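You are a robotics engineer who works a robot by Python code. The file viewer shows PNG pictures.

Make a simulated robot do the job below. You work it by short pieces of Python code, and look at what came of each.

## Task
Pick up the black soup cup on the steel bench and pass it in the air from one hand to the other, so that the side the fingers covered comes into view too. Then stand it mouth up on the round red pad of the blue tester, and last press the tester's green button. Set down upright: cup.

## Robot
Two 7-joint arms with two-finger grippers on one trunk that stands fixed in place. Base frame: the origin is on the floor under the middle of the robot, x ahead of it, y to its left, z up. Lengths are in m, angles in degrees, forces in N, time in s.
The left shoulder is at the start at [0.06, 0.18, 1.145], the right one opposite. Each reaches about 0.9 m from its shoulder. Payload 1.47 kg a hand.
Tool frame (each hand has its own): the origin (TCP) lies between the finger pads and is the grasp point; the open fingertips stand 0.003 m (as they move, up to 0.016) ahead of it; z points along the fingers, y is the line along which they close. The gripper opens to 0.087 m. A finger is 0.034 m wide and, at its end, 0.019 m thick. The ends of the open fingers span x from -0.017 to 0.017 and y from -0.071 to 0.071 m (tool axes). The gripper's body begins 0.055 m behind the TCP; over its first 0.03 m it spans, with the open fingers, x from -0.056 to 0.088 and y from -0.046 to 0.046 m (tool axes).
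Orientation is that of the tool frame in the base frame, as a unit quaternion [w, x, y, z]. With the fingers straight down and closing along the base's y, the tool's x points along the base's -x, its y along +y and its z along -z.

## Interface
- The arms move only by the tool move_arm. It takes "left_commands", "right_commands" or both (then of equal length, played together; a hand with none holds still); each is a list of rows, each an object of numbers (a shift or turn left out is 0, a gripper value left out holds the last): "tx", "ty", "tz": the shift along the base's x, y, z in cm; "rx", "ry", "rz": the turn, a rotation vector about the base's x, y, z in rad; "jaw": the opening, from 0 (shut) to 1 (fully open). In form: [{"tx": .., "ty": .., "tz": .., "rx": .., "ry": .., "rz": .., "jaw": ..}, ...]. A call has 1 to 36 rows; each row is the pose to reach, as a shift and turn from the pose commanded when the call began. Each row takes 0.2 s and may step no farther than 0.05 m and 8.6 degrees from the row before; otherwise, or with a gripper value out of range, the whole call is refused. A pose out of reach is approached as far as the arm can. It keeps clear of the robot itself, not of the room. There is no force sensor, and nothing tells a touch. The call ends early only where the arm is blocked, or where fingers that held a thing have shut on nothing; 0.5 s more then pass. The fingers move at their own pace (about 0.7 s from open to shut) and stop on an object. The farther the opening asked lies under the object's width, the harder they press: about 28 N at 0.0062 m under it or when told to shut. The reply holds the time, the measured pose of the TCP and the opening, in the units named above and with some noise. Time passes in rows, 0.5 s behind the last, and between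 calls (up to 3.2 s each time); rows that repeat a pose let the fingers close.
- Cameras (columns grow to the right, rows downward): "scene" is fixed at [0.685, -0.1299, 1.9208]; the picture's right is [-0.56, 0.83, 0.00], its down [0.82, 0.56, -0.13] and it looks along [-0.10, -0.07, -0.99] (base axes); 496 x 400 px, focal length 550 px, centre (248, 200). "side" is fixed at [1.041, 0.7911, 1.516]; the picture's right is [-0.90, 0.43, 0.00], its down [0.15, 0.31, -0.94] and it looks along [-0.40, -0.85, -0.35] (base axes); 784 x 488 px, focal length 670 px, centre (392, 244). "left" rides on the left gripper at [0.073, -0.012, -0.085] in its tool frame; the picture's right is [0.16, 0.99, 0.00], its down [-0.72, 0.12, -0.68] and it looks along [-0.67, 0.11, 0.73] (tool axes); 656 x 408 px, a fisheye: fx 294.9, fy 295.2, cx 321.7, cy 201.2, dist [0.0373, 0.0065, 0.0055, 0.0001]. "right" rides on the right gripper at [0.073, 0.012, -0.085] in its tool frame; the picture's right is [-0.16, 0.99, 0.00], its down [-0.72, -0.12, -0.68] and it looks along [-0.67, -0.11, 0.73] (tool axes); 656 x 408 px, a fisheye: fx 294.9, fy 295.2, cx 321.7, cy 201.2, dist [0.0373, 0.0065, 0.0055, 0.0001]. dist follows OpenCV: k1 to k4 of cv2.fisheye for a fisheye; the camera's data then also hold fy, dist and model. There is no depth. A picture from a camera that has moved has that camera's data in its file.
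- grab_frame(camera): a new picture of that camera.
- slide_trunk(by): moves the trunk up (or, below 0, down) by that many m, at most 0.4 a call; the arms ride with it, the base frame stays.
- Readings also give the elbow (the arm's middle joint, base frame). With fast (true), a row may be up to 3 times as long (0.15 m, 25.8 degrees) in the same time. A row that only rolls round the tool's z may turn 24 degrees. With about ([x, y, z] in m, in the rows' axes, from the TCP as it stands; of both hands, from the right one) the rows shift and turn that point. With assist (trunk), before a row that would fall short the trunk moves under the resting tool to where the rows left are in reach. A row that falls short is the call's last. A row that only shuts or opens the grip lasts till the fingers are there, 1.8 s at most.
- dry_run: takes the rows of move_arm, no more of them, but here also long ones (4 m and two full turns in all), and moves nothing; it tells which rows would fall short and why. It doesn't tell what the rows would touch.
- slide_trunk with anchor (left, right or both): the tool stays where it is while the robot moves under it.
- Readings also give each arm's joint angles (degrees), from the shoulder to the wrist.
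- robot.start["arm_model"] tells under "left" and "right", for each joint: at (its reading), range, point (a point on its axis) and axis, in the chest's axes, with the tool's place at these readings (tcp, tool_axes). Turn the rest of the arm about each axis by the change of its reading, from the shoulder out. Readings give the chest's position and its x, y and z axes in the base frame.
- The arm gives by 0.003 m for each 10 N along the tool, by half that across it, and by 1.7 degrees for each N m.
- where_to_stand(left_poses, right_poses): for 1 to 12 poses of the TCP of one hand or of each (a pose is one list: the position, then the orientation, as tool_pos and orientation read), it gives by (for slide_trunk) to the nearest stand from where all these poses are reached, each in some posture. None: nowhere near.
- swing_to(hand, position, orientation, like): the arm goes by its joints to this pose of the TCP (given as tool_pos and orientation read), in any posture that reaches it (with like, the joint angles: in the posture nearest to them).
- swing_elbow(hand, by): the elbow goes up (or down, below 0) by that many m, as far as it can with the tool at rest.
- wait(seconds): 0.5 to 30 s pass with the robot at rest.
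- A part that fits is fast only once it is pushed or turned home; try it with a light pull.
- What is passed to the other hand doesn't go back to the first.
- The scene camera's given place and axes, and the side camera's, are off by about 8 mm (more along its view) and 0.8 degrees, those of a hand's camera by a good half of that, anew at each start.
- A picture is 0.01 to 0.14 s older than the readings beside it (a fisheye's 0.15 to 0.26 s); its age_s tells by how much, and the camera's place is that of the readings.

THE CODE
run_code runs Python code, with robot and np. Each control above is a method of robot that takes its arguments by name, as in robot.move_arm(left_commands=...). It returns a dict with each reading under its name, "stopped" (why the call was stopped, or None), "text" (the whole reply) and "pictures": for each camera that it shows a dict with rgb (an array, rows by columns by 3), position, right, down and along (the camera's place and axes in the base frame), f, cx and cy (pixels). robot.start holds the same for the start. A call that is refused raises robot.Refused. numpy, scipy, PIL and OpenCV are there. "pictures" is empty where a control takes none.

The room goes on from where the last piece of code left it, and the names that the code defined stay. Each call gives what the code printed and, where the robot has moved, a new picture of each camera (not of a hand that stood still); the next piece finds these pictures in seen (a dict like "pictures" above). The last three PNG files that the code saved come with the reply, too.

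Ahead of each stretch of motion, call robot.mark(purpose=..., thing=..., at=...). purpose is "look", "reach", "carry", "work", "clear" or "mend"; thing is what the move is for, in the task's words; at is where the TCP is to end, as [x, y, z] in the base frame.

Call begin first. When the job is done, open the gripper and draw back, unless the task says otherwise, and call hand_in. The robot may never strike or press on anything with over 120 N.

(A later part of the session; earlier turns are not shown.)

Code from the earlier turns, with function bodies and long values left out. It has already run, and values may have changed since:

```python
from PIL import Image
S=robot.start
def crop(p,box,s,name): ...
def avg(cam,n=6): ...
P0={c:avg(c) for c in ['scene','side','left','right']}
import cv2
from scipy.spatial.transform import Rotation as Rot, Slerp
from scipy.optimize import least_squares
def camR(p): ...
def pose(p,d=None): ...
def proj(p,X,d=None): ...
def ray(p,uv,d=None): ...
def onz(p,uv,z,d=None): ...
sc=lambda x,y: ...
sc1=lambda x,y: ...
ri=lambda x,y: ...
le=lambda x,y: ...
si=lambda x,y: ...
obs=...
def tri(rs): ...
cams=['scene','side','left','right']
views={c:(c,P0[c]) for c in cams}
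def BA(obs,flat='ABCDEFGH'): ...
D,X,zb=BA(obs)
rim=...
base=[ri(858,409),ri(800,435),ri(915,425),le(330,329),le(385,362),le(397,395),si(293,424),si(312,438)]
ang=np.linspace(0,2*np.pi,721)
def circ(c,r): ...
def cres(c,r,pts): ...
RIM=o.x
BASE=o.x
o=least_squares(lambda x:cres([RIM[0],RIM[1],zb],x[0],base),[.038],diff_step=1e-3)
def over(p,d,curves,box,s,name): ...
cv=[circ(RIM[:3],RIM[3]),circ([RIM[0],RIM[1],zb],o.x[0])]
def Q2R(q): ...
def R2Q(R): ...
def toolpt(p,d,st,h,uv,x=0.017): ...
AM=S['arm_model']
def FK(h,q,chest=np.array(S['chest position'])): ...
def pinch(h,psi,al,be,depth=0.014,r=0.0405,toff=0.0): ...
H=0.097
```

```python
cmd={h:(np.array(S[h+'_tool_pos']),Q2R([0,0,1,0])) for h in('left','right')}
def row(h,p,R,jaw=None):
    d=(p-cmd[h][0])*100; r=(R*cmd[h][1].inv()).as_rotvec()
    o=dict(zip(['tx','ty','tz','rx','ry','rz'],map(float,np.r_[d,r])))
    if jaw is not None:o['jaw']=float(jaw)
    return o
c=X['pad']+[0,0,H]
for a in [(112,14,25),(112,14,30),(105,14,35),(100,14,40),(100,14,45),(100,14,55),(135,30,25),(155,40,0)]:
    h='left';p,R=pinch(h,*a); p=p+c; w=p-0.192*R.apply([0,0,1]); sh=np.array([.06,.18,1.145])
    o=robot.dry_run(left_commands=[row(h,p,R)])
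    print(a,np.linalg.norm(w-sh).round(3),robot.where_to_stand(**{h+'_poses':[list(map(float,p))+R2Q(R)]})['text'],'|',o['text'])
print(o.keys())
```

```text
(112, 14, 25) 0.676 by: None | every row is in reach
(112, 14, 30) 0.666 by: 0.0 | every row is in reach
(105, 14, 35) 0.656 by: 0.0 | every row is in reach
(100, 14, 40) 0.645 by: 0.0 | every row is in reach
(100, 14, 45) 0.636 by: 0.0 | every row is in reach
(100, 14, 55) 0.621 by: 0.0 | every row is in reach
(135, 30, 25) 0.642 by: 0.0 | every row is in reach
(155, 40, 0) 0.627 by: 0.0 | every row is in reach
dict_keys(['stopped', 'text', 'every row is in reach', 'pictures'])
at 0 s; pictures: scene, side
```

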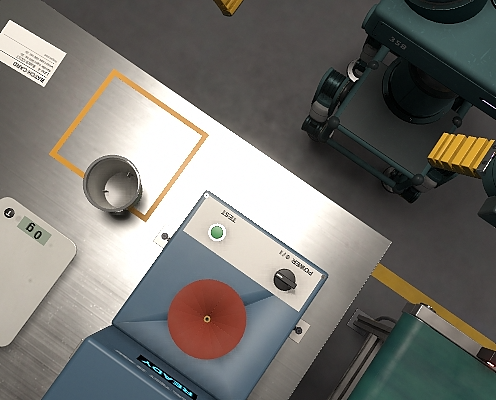

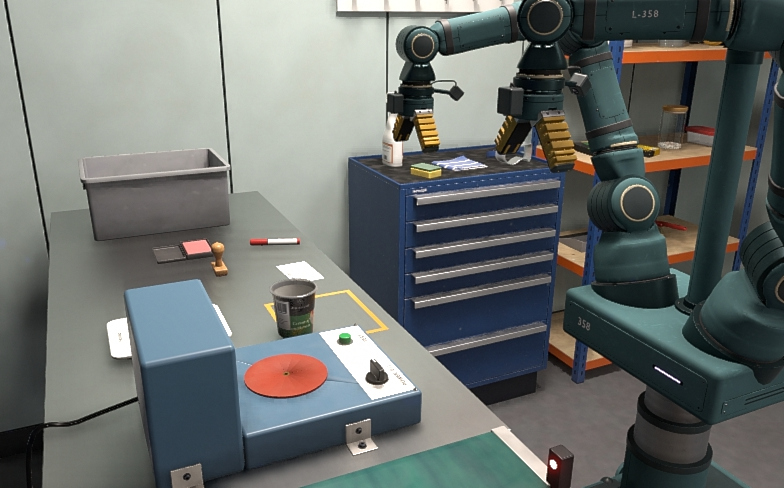

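```python
for c in [np.array([0.60,-0.12,1.19])]:
  for ar,al in [((270,14,20),(90,14,28)),((270,14,10),(90,14,28)),((270,14,0),(90,14,28)),((270,14,-20),(90,14,28)),((270,8,20),(90,8,28)),((270,8,0),(90,8,28)),((270,8,-20),(90,8,28)),((270,4,0),(90,4,28)),((270,4,-20),(90,4,28)),((250,4,-20),(70,4,28)),((250,14,-20),(70,14,28)),((250,4,0),(70,4,28)),((250,14,0),(70,14,28))]:
    pr,Rr=pinch('right',*ar); pl,Rl=pinch('left',*al)
    zl=Rl.apply([0,0,1])
    o=robot.dry_run(right_commands=[row('right',pr+c,Rr,.1)]*2,left_commands=[row('left',pl+c-0.06*zl+[0,.08,0],Rl,.35),row('left',pl+c,Rl,.35)])
    print(ar,al,np.linalg.norm(pr-.192*Rr.apply([0,0,1])-pl+.192*zl).round(3),o['text'])
```

```text
(270, 14, 20) (90, 14, 28) 0.168 every row is in reach
(270, 14, 10) (90, 14, 28) 0.178 every row is in reach
(270, 14, 0) (90, 14, 28) 0.192 every row is in reach
(270, 14, -20) (90, 14, 28) 0.228 every row is in reach
(270, 8, 20) (90, 8, 28) 0.132 every row is in reach
(270, 8, 0) (90, 8, 28) 0.161 every row is in reach
(270, 8, -20) (90, 8, 28) 0.203 every row is in reach
(270, 4, 0) (90, 4, 28) 0.141 every row is in reach
(270, 4, -20) (90, 4, 28) 0.188 every row is in reach
(250, 4, -20) (70, 4, 28) 0.188 every row is in reach
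(250, 14, -20) (70, 14, 28) 0.228 every row is in reach
(250, 4, 0) (70, 4, 28) 0.141 every row is in reach
(250, 14, 0) (70, 14, 28) 0.192 every row is in reach
at 0 s; pictures: scene, side
```

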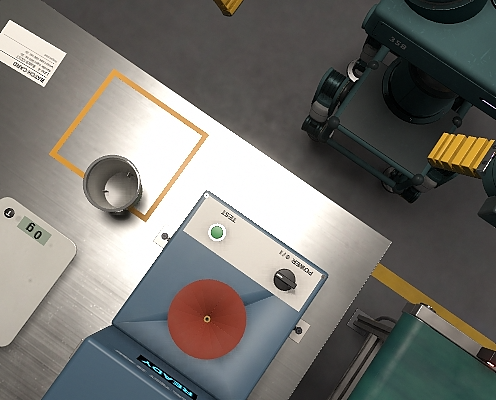

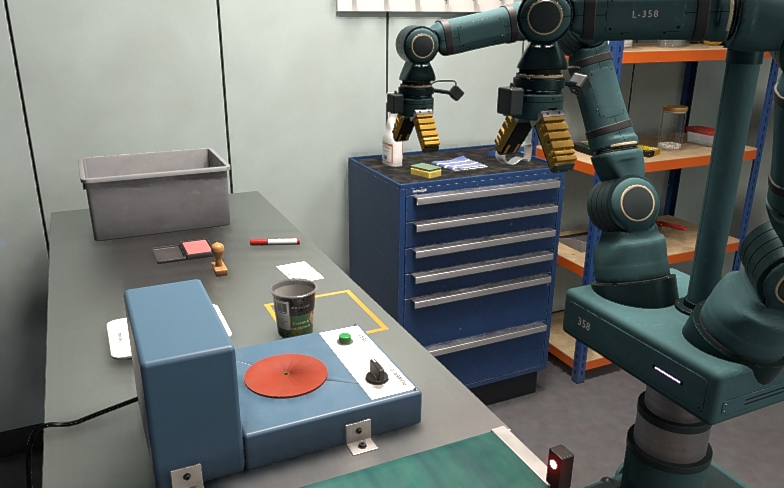

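```python
c=np.array([0.60,-0.12,1.19])
for ar,al in [((270,0,28),(90,0,28)),((270,4,15),(90,4,28)),((270,-10,28),(90,-10,28))]:
    pr,Rr=pinch('right',*ar); pl,Rl=pinch('left',*al); zl=Rl.apply([0,0,1])
    o=robot.dry_run(right_commands=[row('right',pr+c,Rr,.1)]*2,left_commands=[row('left',pl+c-0.06*zl+[0,.08,0],Rl,.35),row('left',pl+c,Rl,.35)])
    print(ar,al,o['text'])
def ease(s): s=np.clip(s,0,1); return s*s*(3-2*s)
def bez(pts,s):
    pts=[np.array(p,float) for p in pts]
    while len(pts)>1: pts=[a*(1-s)+b*s for a,b in zip(pts[:-1],pts[1:])]
    return pts[0]
def path(h,p1,R1,n,via=(),jaw=None,start=None,rw=(0,1)):
    p0,R0=start or cmd[h]; rv=(R1*R0.inv()).as_rotvec(); out=[]
    for i in range(1,n+1):
        s=ease(i/n); sr=ease((i/n-rw[0])/(rw[1]-rw[0]))
        j=None if jaw is None else (jaw if np.isscalar(jaw) else jaw[0]+(jaw[1]-jaw[0])*min(1,i/n*1.5))
        out.append((bez([p0,*via,p1],s),Rot.from_rotvec(rv*sr)*R0,j))
    return out
def go(left=None,right=None,dry=False,**kw):
    global ST
    pp={h:p for h,p in(('left',left),('right',right)) if p}
    n=max(map(len,pp.values()))
    a={h+'_commands':[row(h,*x) for x in p+[p[-1]]*(n-len(p))] for h,p in pp.items()}
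    o=robot.dry_run(**a)
    if dry or 'every row is in reach' not in o['text']:
        print('DRY:',o['text']); return None
    o=robot.move_arm(**a,**kw); ST=o
    for h,p in pp.items():
        cmd[h]=(p[-1][0],p[-1][1]) if not o['stopped'] else (np.array(o[h+'_tool_pos']),Q2R(o[h+'_orientation']))
        print(h,'err mm',((np.array(o[h+'_tool_pos'])-p[-1][0])*1000).round(1),'deg',np.degrees((Q2R(o[h+'_orientation'])*p[-1][1].inv()).as_rotvec()).round(2))
    print(o['text']); return o
cupc=np.r_[RIM[:2],zb+H]
pg,Rg=pinch('right',255,12,15,r=0.0395); pg=pg+cupc; zg=Rg.apply([0,0,1])
pre=pg-0.055*zg
robot.mark(purpose='reach',thing='black soup cup',at=pg.tolist())
o=go(right=path('right',pre,Rg,15,via=[pre-0.14*zg],jaw=(1,0.36)))
```

```text
(270, 0, 28) (90, 0, 28) left hand would fall short: row 2 (row 2: the arm would meet the other arm; short by 0.007 m and 0.0 degrees; another posture of the arm reaches the last pose; with assist the robot looks for a place from which the rows are in reach)
(270, 4, 15) (90, 4, 28) every row is in reach
(270, -10, 28) (90, -10, 28) left hand would fall short: row 2 (row 2: the arm would meet the other arm; short by 0.074 m and 0.0 degrees; another posture of the arm reaches the last pose; with assist the robot looks for a place from which the rows are in reach)
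right err mm [-0.6 -1.6  0.9] deg [-0.08  0.05 -0.09]
t: 3.5
left_tool_pos: [0.4627, 0.0441, 1.3173]
left_orientation: [-0.001, 0.0, 1.0, 0.0]
left_grip_width: 0.0868
left_joint angles: [-29.6, 16.7, 3.3, 86.9, -17.7, 87.8, 35.3]
left_elbow: [0.1814, 0.229, 1.4873]
right_tool_pos: [0.6666, -0.4269, 1.0296]
right_orientation: [0.142, 0.143, 0.976, 0.085]
right_grip_width: 0.0328
right_joint angles: [23.1, 41.6, 0.4, 70.5, -6.0, 47.1, -6.0]
right_elbow: [0.308, -0.3621, 1.341]
right joints allow a turn about the tool's z of: [210.0, -190.0]
trunk travel left (down, up): [-0.144, 0.086]
chest position: [0.0299, -0.0002, 1.1446]
chest axes: [[1.0, 0.0, 0.0002], [0.0, 1.0, -0.0001], [-0.0002, 0.0001, 1.0]]
at 3 s; pictures: scene, right, side
```

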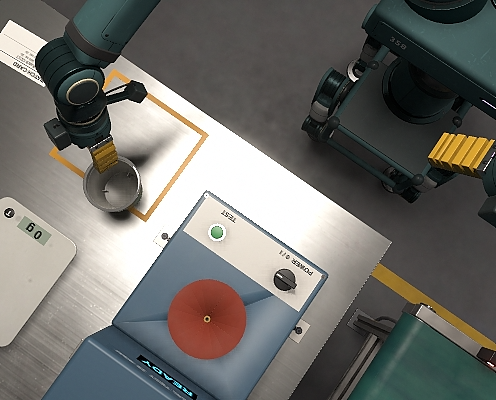

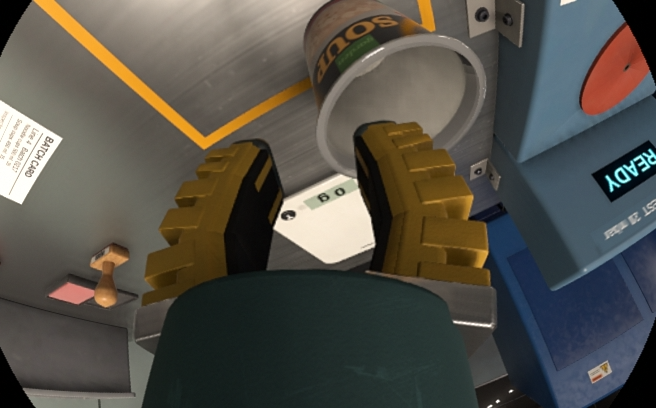

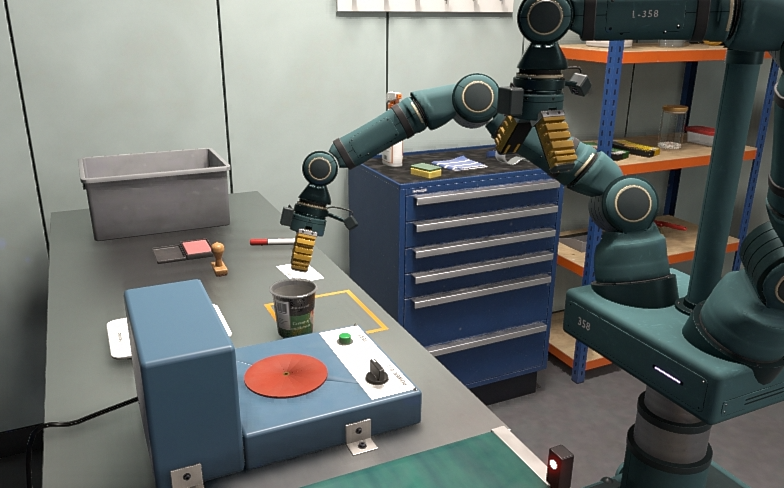

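```python
P1={c:avg(c) for c in ['scene','side','right']}; ST1=ST
views['r1']=('right',P1['right'])
cv=[circ(RIM[:3],RIM[3]),circ([RIM[0],RIM[1],zb],0.0347)]+[X[n][None] for n in X]
over(P1['right'],D['right'],cv,(280,0,656,240),4,'a.png')
over(P1['right'],D['right'],cv,(0,0,320,240),4,'b.png')
over(P1['side'],D['side'],cv+[np.array([ST['right_tool_pos']]),np.array([ST['right_tool_pos']])-0.192*zg],(240,130,400,350),5,'c.png')
```

```text
at 3 s; pictures: a.png, b.png, c.png
```

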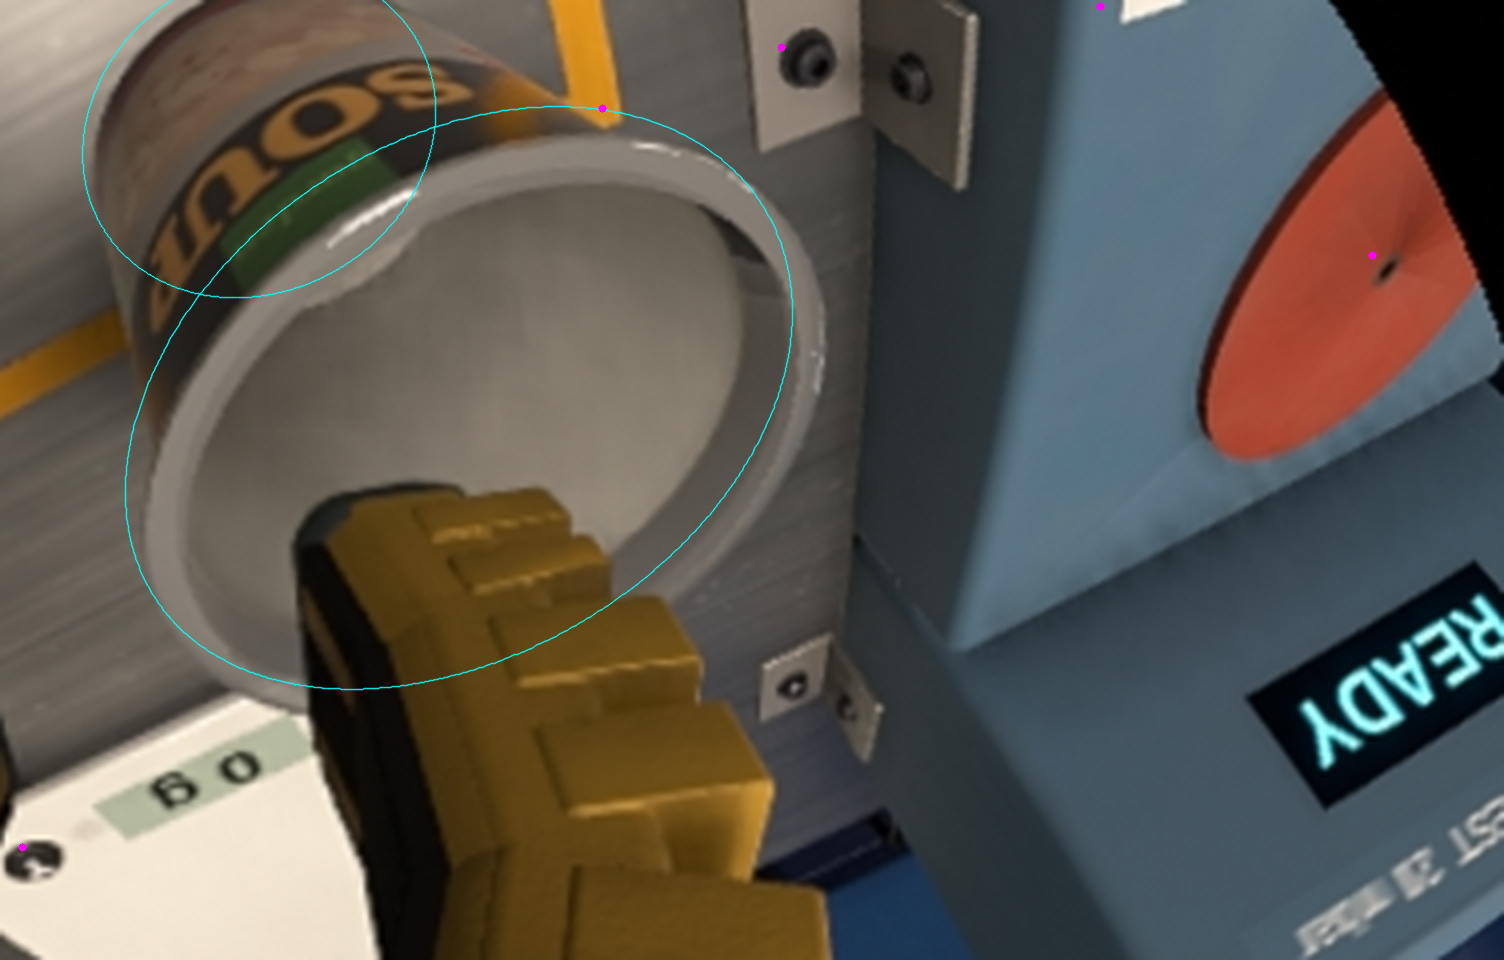

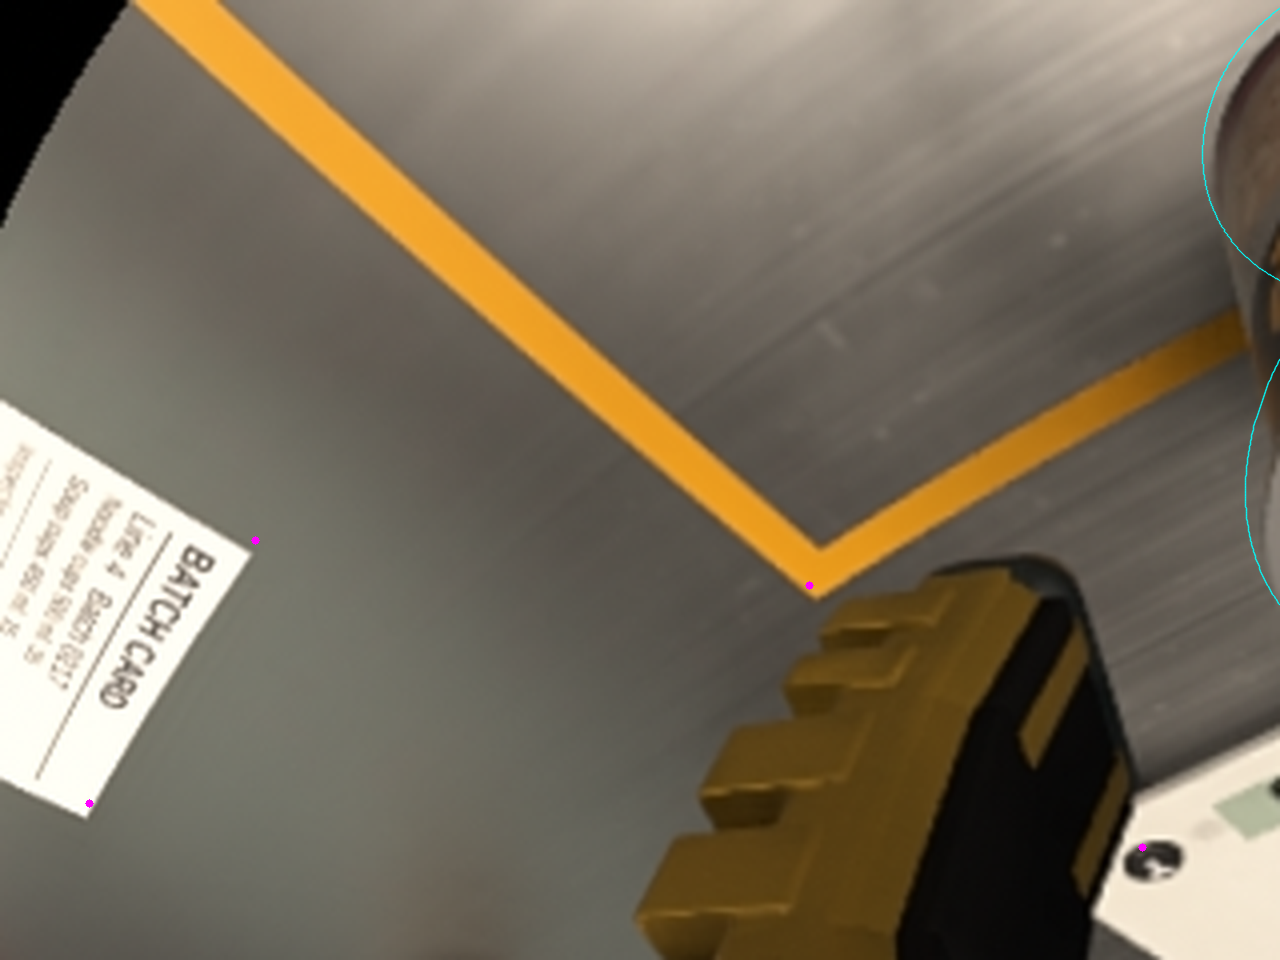

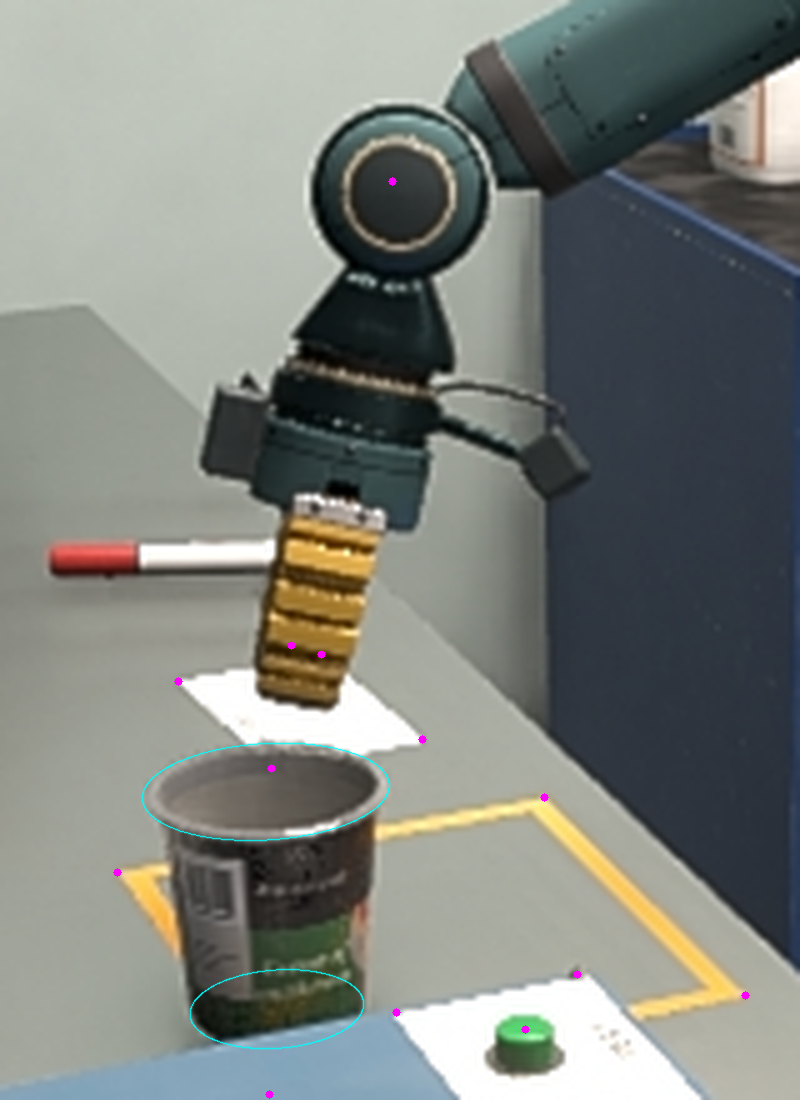

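```python
ra=lambda x,y:('r1',(x/4+280,y/4)); rb=lambda x,y:('r1',(x/4,y/4))
obs['C'].append(ra(622,122)); obs['bolt1'].append(ra(811,60)); obs['pad'].append(ra(1387,269)); obs['T'].append(ra(34,861)); obs['p3'].append(ra(1121,24))
obs['D'].append(rb(818,600)); obs['G'].append(rb(252,551)); obs['H'].append(rb(86,818))
sym=[(ST1,'right',rb(637,915),ra(772,785)),(ST1,'right',rb(700,795),ra(702,665)),(ST1,'right',rb(783,686),ra(610,570)),(ST1,'right',rb(820,635),ra(570,515)),
 (S,'right',('right',(283/2,729/2)),('right',(975/2,712/2)))]
def T2B(st,h,v): return Q2R(st[h+'_orientation']).apply(v)+np.array(st[h+'_tool_pos'])
def BA(obs,sym,flat='ABCDEFGH',verbose=True):
    names=list(obs); N=len(names)
    X0=np.array([tri([ray(views[c][1],uv) for c,uv in obs[n]]) for n in names])
    Y0=np.array([toolpt(views[b[0]][1],None,st,h,b[1]) for st,h,a,b in sym])
    def res(x):
        D=dict(zip(cams,x[:24].reshape(4,6))); X=x[25:].reshape(-1,3); r=[]
        for n,Xi in zip(names,X):
            for c,uv in obs[n]: r+=list((proj(views[c][1],Xi,D[views[c][0]])[0]-uv)/(0.4 if c in cams else 0.8))
            if len(n)==1 and n in flat: r.append((Xi[2]-x[24])/0.0005)
        for (st,h,a,b),Y in zip(sym,X[N:]):
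            r+=list((proj(views[a[0]][1],T2B(st,h,Y*[1,-1,1]),D[h])[0]-a[1])/1.5)+list((proj(views[b[0]][1],T2B(st,h,Y),D[h])[0]-b[1])/1.5)+[(Y[0]-.0165)/.0015]
        for c in cams:
            s=1 if c in('scene','side') else .55
            r+=list(D[c][:3]/(np.array([.005,.005,.012 if s==1 else .008])*s))+list(D[c][3:]/(np.radians(.5)*s))
        return np.array(r)
    o=least_squares(res,np.r_[np.zeros(24),X0[0,2],X0.ravel(),Y0.ravel()],loss='soft_l1',f_scale=2)
    C=np.linalg.inv(o.jac.T@o.jac); sd=np.sqrt(np.diag(C))
    D=dict(zip(cams,o.x[:24].reshape(4,6))); XX=o.x[25:].reshape(-1,3); X=dict(zip(names,XX))
    print('cost',o.cost,'bench',o.x[24],sd[24])
    for c in cams: print(c,(D[c][:3]*1000).round(1),np.degrees(D[c][3:]).round(2))
    for i,n in enumerate(names):
        if verbose or n in('btn','pad','p3'): print(n,X[n].round(4),(sd[25+3*i:28+3*i]*1000).round(1),[np.round(proj(views[c][1],X[n],D[views[c][0]])[0]-uv,1).tolist() for c,uv in obs[n]])
    print(XX[N:].round(4))
    return D,X,o.x[24]
D,X,zb=BA(obs,sym)
rim+=[ra(144,520),ra(826,340),ra(600,134),ra(400,182),ra(245,300),ra(180,400),ra(190,655),ra(260,700),ra(760,520),ra(690,595),ra(760,190)]
base+=[ra(97,150),ra(130,65),ra(195,3)]
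o=least_squares(lambda x:cres(x[:3],x[3],rim),RIM,diff_step=1e-3); print(o.x,o.fun.round(1)); RIM=o.x
o=least_squares(lambda x:cres([x[0],x[1],zb],x[2],base),BASE,diff_step=1e-3); print(o.x,o.fun.round(1))
inn=[ra(187,520),ra(600,182),ra(790,330),ra(240,350),ra(215,620)]
o=least_squares(lambda x:cres(RIM[:3],x[0],inn),[.042],diff_step=1e-3); print('inner',o.x,o.fun.round(1))
```

```text
cost 31.50329936796957 bench 0.9041217664663865 0.0027174997767755167
scene [-1.4 -0.1 19.1] [-0.61  1.05 -0.73]
side [ 3.9 -1.1 -2.1] [ 0.87  0.15 -0.27]
left [-2.4 -0.7 -7.5] [ 0.03 -0.25  0.22]
right [ 2.   2.  -3.1] [-0.87  0.11 -0.14]
A [ 0.5177 -0.5289  0.9041] [2.2 1.3 2.8] [[-0.2, -0.1], [0.1, 0.3], [0.2, -0.2], [0.3, -0.0]]
B [ 0.5181 -0.3103  0.9036] [2.3 1.2 2.8] [[0.4, -0.6], [0.3, 0.2], [-0.1, 0.2], [-0.4, -0.3]]
C [ 0.7174 -0.3109  0.9042] [2.4 1.3 2.7] [[-0.1, 0.3], [-0.3, 0.1], [0.0, -0.2], [0.2, -0.4]]
D [ 0.7171 -0.5303  0.9043] [2.3 1.3 2.7] [[-0.2, 0.4], [0.2, -0.4], [-0.1, -0.1], [-0.2, -0.2], [-0.4, -0.3]]
E [ 0.5448 -0.6175  0.9041] [2.2 1.4 2.8] [[0.1, 0.3], [-0.2, -0.1], [-0.0, -0.3]]
F [ 0.553  -0.7448  0.9042] [2.2 1.7 2.8] [[0.1, -0.1], [-0.0, 0.0], [-0.1, 0.2]]
G [ 0.6209 -0.6131  0.9041] [2.2 1.5 2.7] [[0.3, 0.1], [-0.2, -0.1], [0.2, 0.6]]
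H [ 0.6298 -0.7392  0.9043] [2.2 2.  2.7] [[-0.3, -0.1], [-0.0, 0.1], [0.6, -0.4]]
btn [ 0.6592 -0.1906  0.974 ] [2.3 1.5 2.6] [[0.1, -0.4], [-0.1, 0.5], [0.0, 0.3]]
pad [ 0.787  -0.1213  0.9672] [2.5 1.6 2.5] [[0.1, -0.3], [-0.0, 0.5], [-0.0, 0.1], [-0.2, -0.2]]
bolt1 [ 0.7173 -0.268   0.9081] [2.5 1.4 2.8] [[0.2, -0.1], [0.2, 0.4], [-0.6, -0.1]]
bolt2 [0.718  0.0252 0.9062] [2.8 2.  3.4] [[-0.0, -0.0], [0.0, 0.0]]
T [ 0.8403 -0.5155  0.9237] [2.6 1.5 2.6] [[-0.1, -0.1], [0.2, 0.0], [-0.0, 0.0], [-0.2, -0.2]]
s1 [ 0.6179 -0.243   0.9632] [2.3 1.3 2.7] [[-0.3, 0.1], [-0.3, -0.1], [0.5, 0.3], [0.1, 0.2]]
s2 [6.188e-01 1.000e-04 9.636e-01] [2.4 1.8 2.6] [[0.1, 0.2], [-0.3, 0.0], [0.2, 0.1]]
p3 [ 0.6897 -0.2409  0.9638] [2.3 1.4 2.5] [[-0.4, 0.1], [0.2, -0.2], [0.0, -0.0], [0.3, -0.2]]
p4 [ 0.6907 -0.0013  0.9631] [2.5 1.8 2.6] [[-0.1, 0.1], [0.4, -0.4], [-0.2, -0.2]]
[[ 0.0166  0.0477 -0.0338]
 [ 0.0164  0.0472 -0.0197]
 [ 0.0162  0.0439 -0.005 ]
 [ 0.0163  0.0427  0.0037]
 [ 0.0173  0.0371 -0.0749]]
[ 0.69289408 -0.37793121  0.99901176  0.04814332] [ 0.2  0.3 -0.5 -0.  -0.   0.5  0.2  0.2  1.2 -0.2  0.9 -0.2 -0.2  0.1
 -0.4  1.   0.6  0.7 -0.7  0.   0.3 -0.2 -0.8 -0.6  0.4 -0.   0.2 -1.1
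 -1.3  0.8]
[ 0.69330613 -0.37782477  0.0347609 ] [ 0.2 -0.1 -0.   0.2 -0.   0.2 -0.  -0.1  0.   0.1 -0.2]
inner [0.04307178] [ 0.4  1.1  1.2 -3.6  1.1]
at 3 s; pictures: none, as the robot has not moved
```

```python
for nm,(c,uv),x in [('tip',rb(1040,603),.0165),('knee',rb(972,718),.0165),('base',rb(897,935),.0165),('Rtip',ra(325,545),.0165),('Rknee',ra(386,645),.0165),('Rbase',ra(450,865),.0165),('tipend',rb(1072,585),.012),('tipfar',rb(1137,790),-.014),('kneefar',rb(1092,915),-.0165)]:
    print(nm,toolpt(P1['right'],D['right'],ST1,'right',uv,x).round(4))
crop(P1['right'],(130,100,510,340),4,'a.png')
# clearance of the hands as the planner sees it
c=np.array([0.60,-0.12,1.19])
cmd['right']=(pre,Rg)
for ar,al,jl in [((270,12,15),(90,14,28),.3),((270,5,15),(90,14,28),.3),((270,0,15),(90,14,28),.3),((270,5,15),(90,5,28),.3),((270,12,15),(90,14,28),1.)]:
    pr,Rr=pinch('right',*ar,r=.0385); pl,Rl=pinch('left',*al,r=.0385); zl=Rl.apply([0,0,1])
    o=robot.dry_run(right_commands=[row('right',pr+c,Rr,.1)]*2,left_commands=[row('left',pl+c-0.06*zl+[0,.08,0],Rl,jl),row('left',pl+c,Rl,jl)])
    print(ar,al,o['text'])
```

```text
tip [ 0.0165 -0.0185  0.0023]
knee [ 0.0165 -0.0219 -0.0141]
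base [ 0.0165 -0.0228 -0.0379]
Rtip [0.0165 0.0196 0.0028]
Rknee [ 0.0165  0.0228 -0.0134]
Rbase [ 0.0165  0.0237 -0.0378]
tipend [ 0.012  -0.0181  0.0121]
tipfar [-0.014  -0.0171  0.0086]
kneefar [-0.0165 -0.0212 -0.0077]
(270, 12, 15) (90, 14, 28) every row is in reach
(270, 5, 15) (90, 14, 28) every row is in reach
(270, 0, 15) (90, 14, 28) every row is in reach
(270, 5, 15) (90, 5, 28) every row is in reach
(270, 12, 15) (90, 14, 28) every row is in reach
at 3 s; pictures: scene, side, a.png
```

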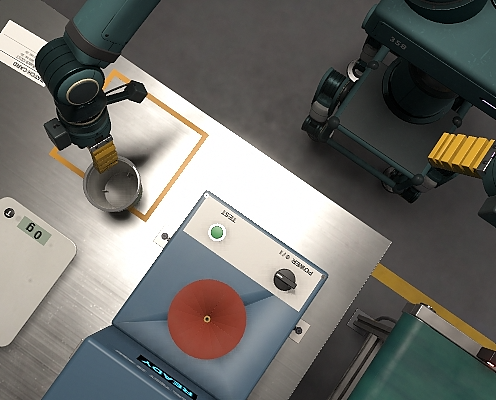

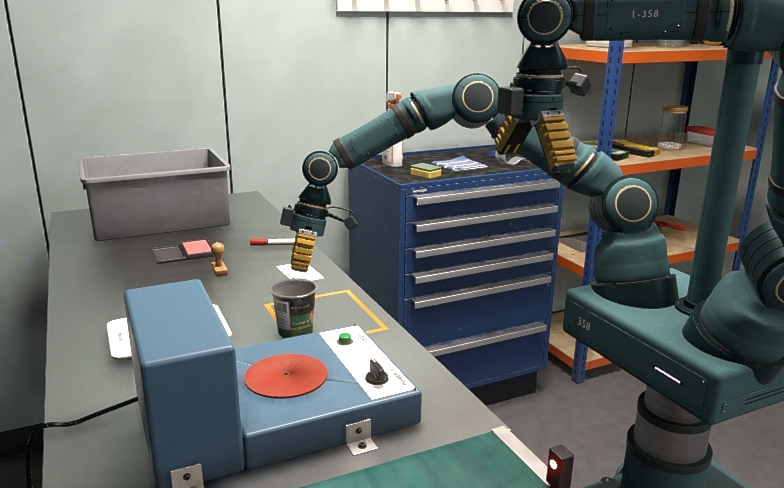

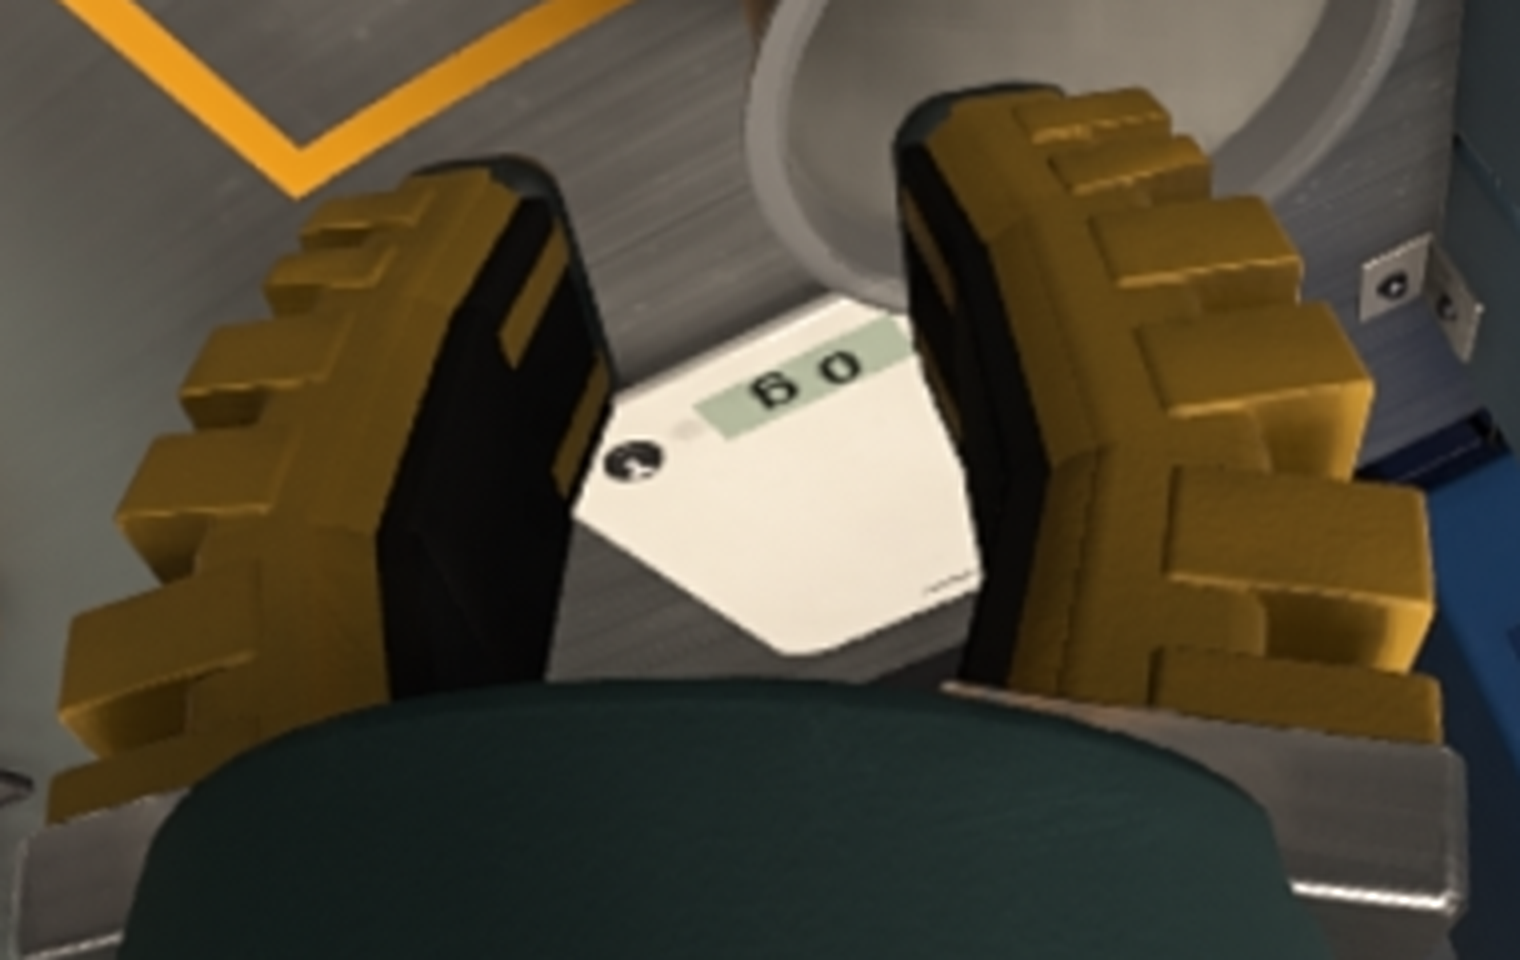

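```python
H=0.0965
cupc=np.array([0.693,-0.3779,zb+H])
pg,Rg=pinch('right',255,12,15,r=0.0405,depth=0.015); pg=pg+cupc+[0.0003,0.001,-0.0005]
robot.mark(purpose='reach',thing='black soup cup',at=pg.tolist())
o=go(right=path('right',pg,Rg,6,via=[pg-0.03*zg])+[(pg,Rg,0.2),(pg,Rg,0.0)])
```

```text
right err mm [-0.8  0.2  1.2] deg [ 0.05  0.14 -0.07]
t: 6.0
left_tool_pos: [0.463, 0.044, 1.3172]
left_orientation: [-0.001, 0.0, 1.0, 0.0]
left_grip_width: 0.0868
left_joint angles: [-29.6, 16.7, 3.3, 86.9, -17.7, 87.8, 35.3]
left_elbow: [0.1814, 0.229, 1.4873]
right_tool_pos: [0.682, -0.4158, 0.9863]
right_orientation: [0.141, 0.143, 0.976, 0.086]
right_grip_width: 0.0
right_joint angles: [22.8, 47.1, 0.1, 68.0, -6.1, 44.2, -5.6]
right_elbow: [0.3267, -0.3603, 1.3081]
right joints allow a turn about the tool's z of: [210.0, -190.0]
trunk travel left (down, up): [-0.144, 0.086]
chest position: [0.0301, -0.0003, 1.1446]
chest axes: [[1.0, 0.0, 0.0], [0.0, 1.0, 0.0], [0.0, 0.0, 1.0]]
at 6 s; pictures: scene, right, side
```

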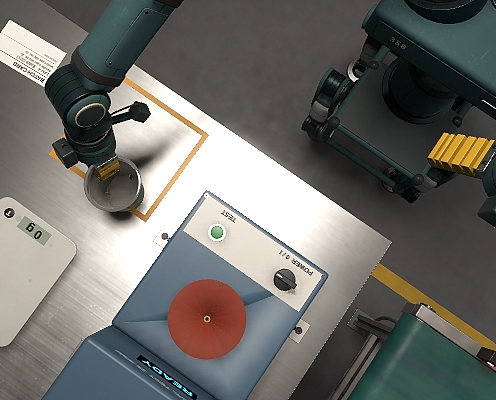

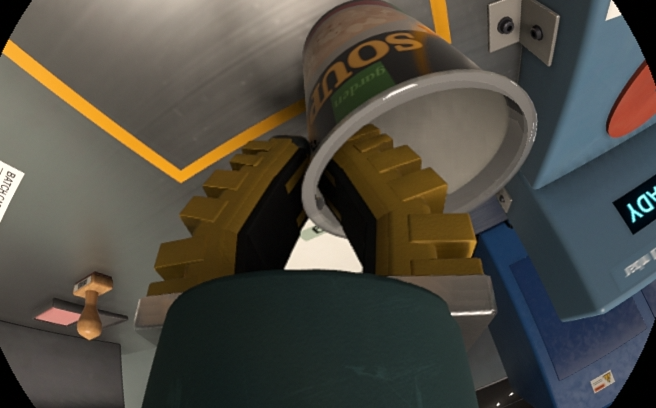

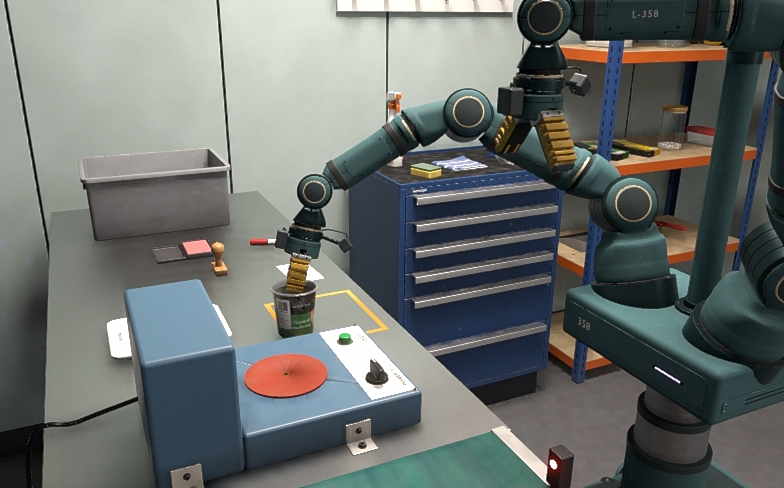

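```python
P2={c:avg(c) for c in ['scene','side','right']}; ST2=ST
views['r2']=('right',P2['right'])
cv=[circ(RIM[:3],RIM[3]),circ([RIM[0],RIM[1],zb],0.0347)]+[X[n][None] for n in X]
over(P2['right'],D['right'],cv,(160,0,560,290),4,'a.png')
over(P2['side'],D['side'],cv,(255,245,335,350),9,'b.png')
over(P2['scene'],D['scene'],cv,(60,130,170,240),8,'c.png')
```

```text
at 6 s; pictures: a.png, b.png, c.png
```

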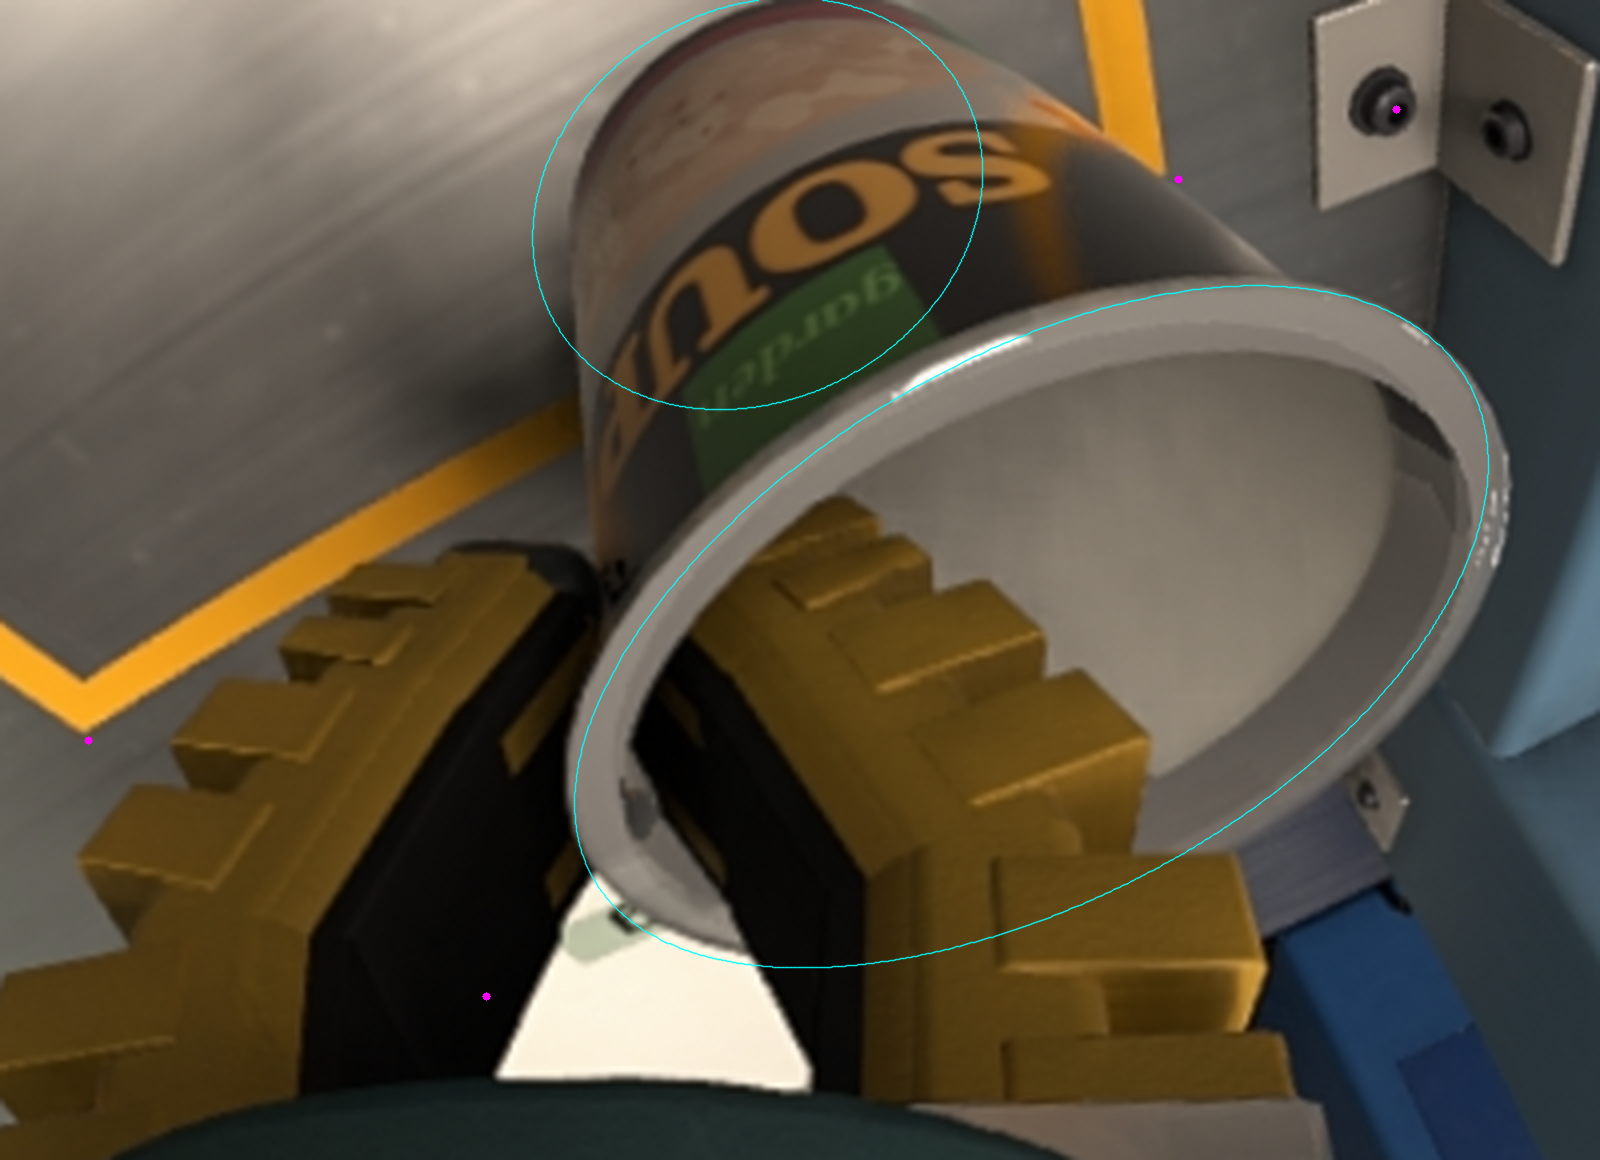

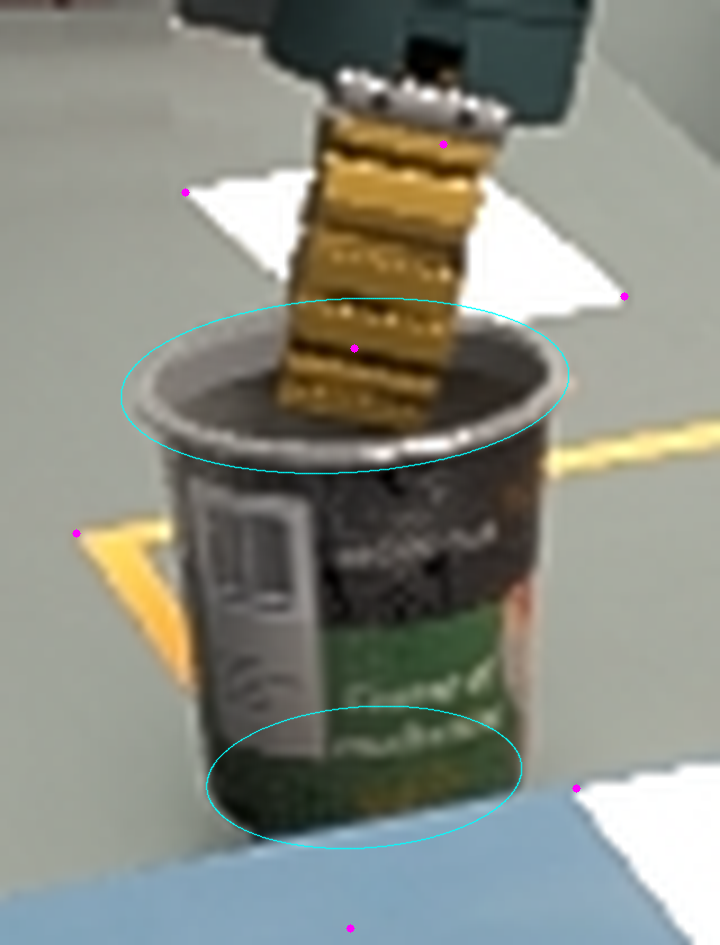

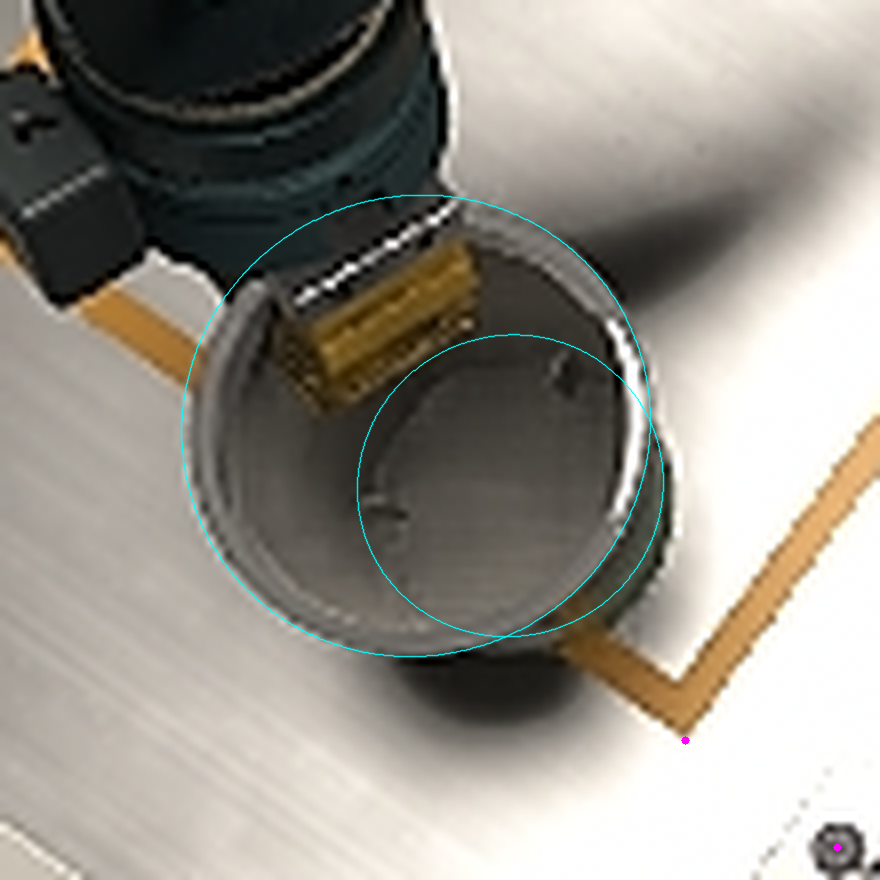

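```python
robot.mark(purpose='carry',thing='black soup cup',at=(pg+[0,0,0.06]).tolist())
o=go(right=path('right',pg+[0,0,0.06],Rg,5))
P3={c:avg(c) for c in ['scene','side','right']}; ST3=ST
crop(P3['right'],(160,0,560,290),4,'a.png')
crop(P3['side'],(255,215,335,320),9,'b.png')
```

```text
right err mm [-0.7 -0.5  2.2] deg [ 0.05  0.14 -0.07]
t: 7.4
left_tool_pos: [0.4629, 0.0441, 1.3172]
left_orientation: [-0.001, 0.0, 1.0, 0.0]
left_grip_width: 0.0868
left_joint angles: [-29.6, 16.7, 3.3, 86.9, -17.7, 87.8, 35.3]
left_elbow: [0.1814, 0.229, 1.4873]
right_tool_pos: [0.6821, -0.4165, 1.0473]
right_orientation: [0.141, 0.143, 0.976, 0.086]
right_grip_width: 0.0
right_joint angles: [20.9, 42.7, -0.1, 66.2, -6.1, 50.4, -4.4]
right_elbow: [0.3148, -0.3536, 1.3422]
right joints allow a turn about the tool's z of: [200.0, -190.0]
trunk travel left (down, up): [-0.144, 0.086]
chest position: [0.03, -0.0003, 1.1446]
chest axes: [[1.0, 0.0, 0.0001], [0.0, 1.0, 0.0], [-0.0001, 0.0, 1.0]]
at 7 s; pictures: scene, right, side, a.png, b.png
```

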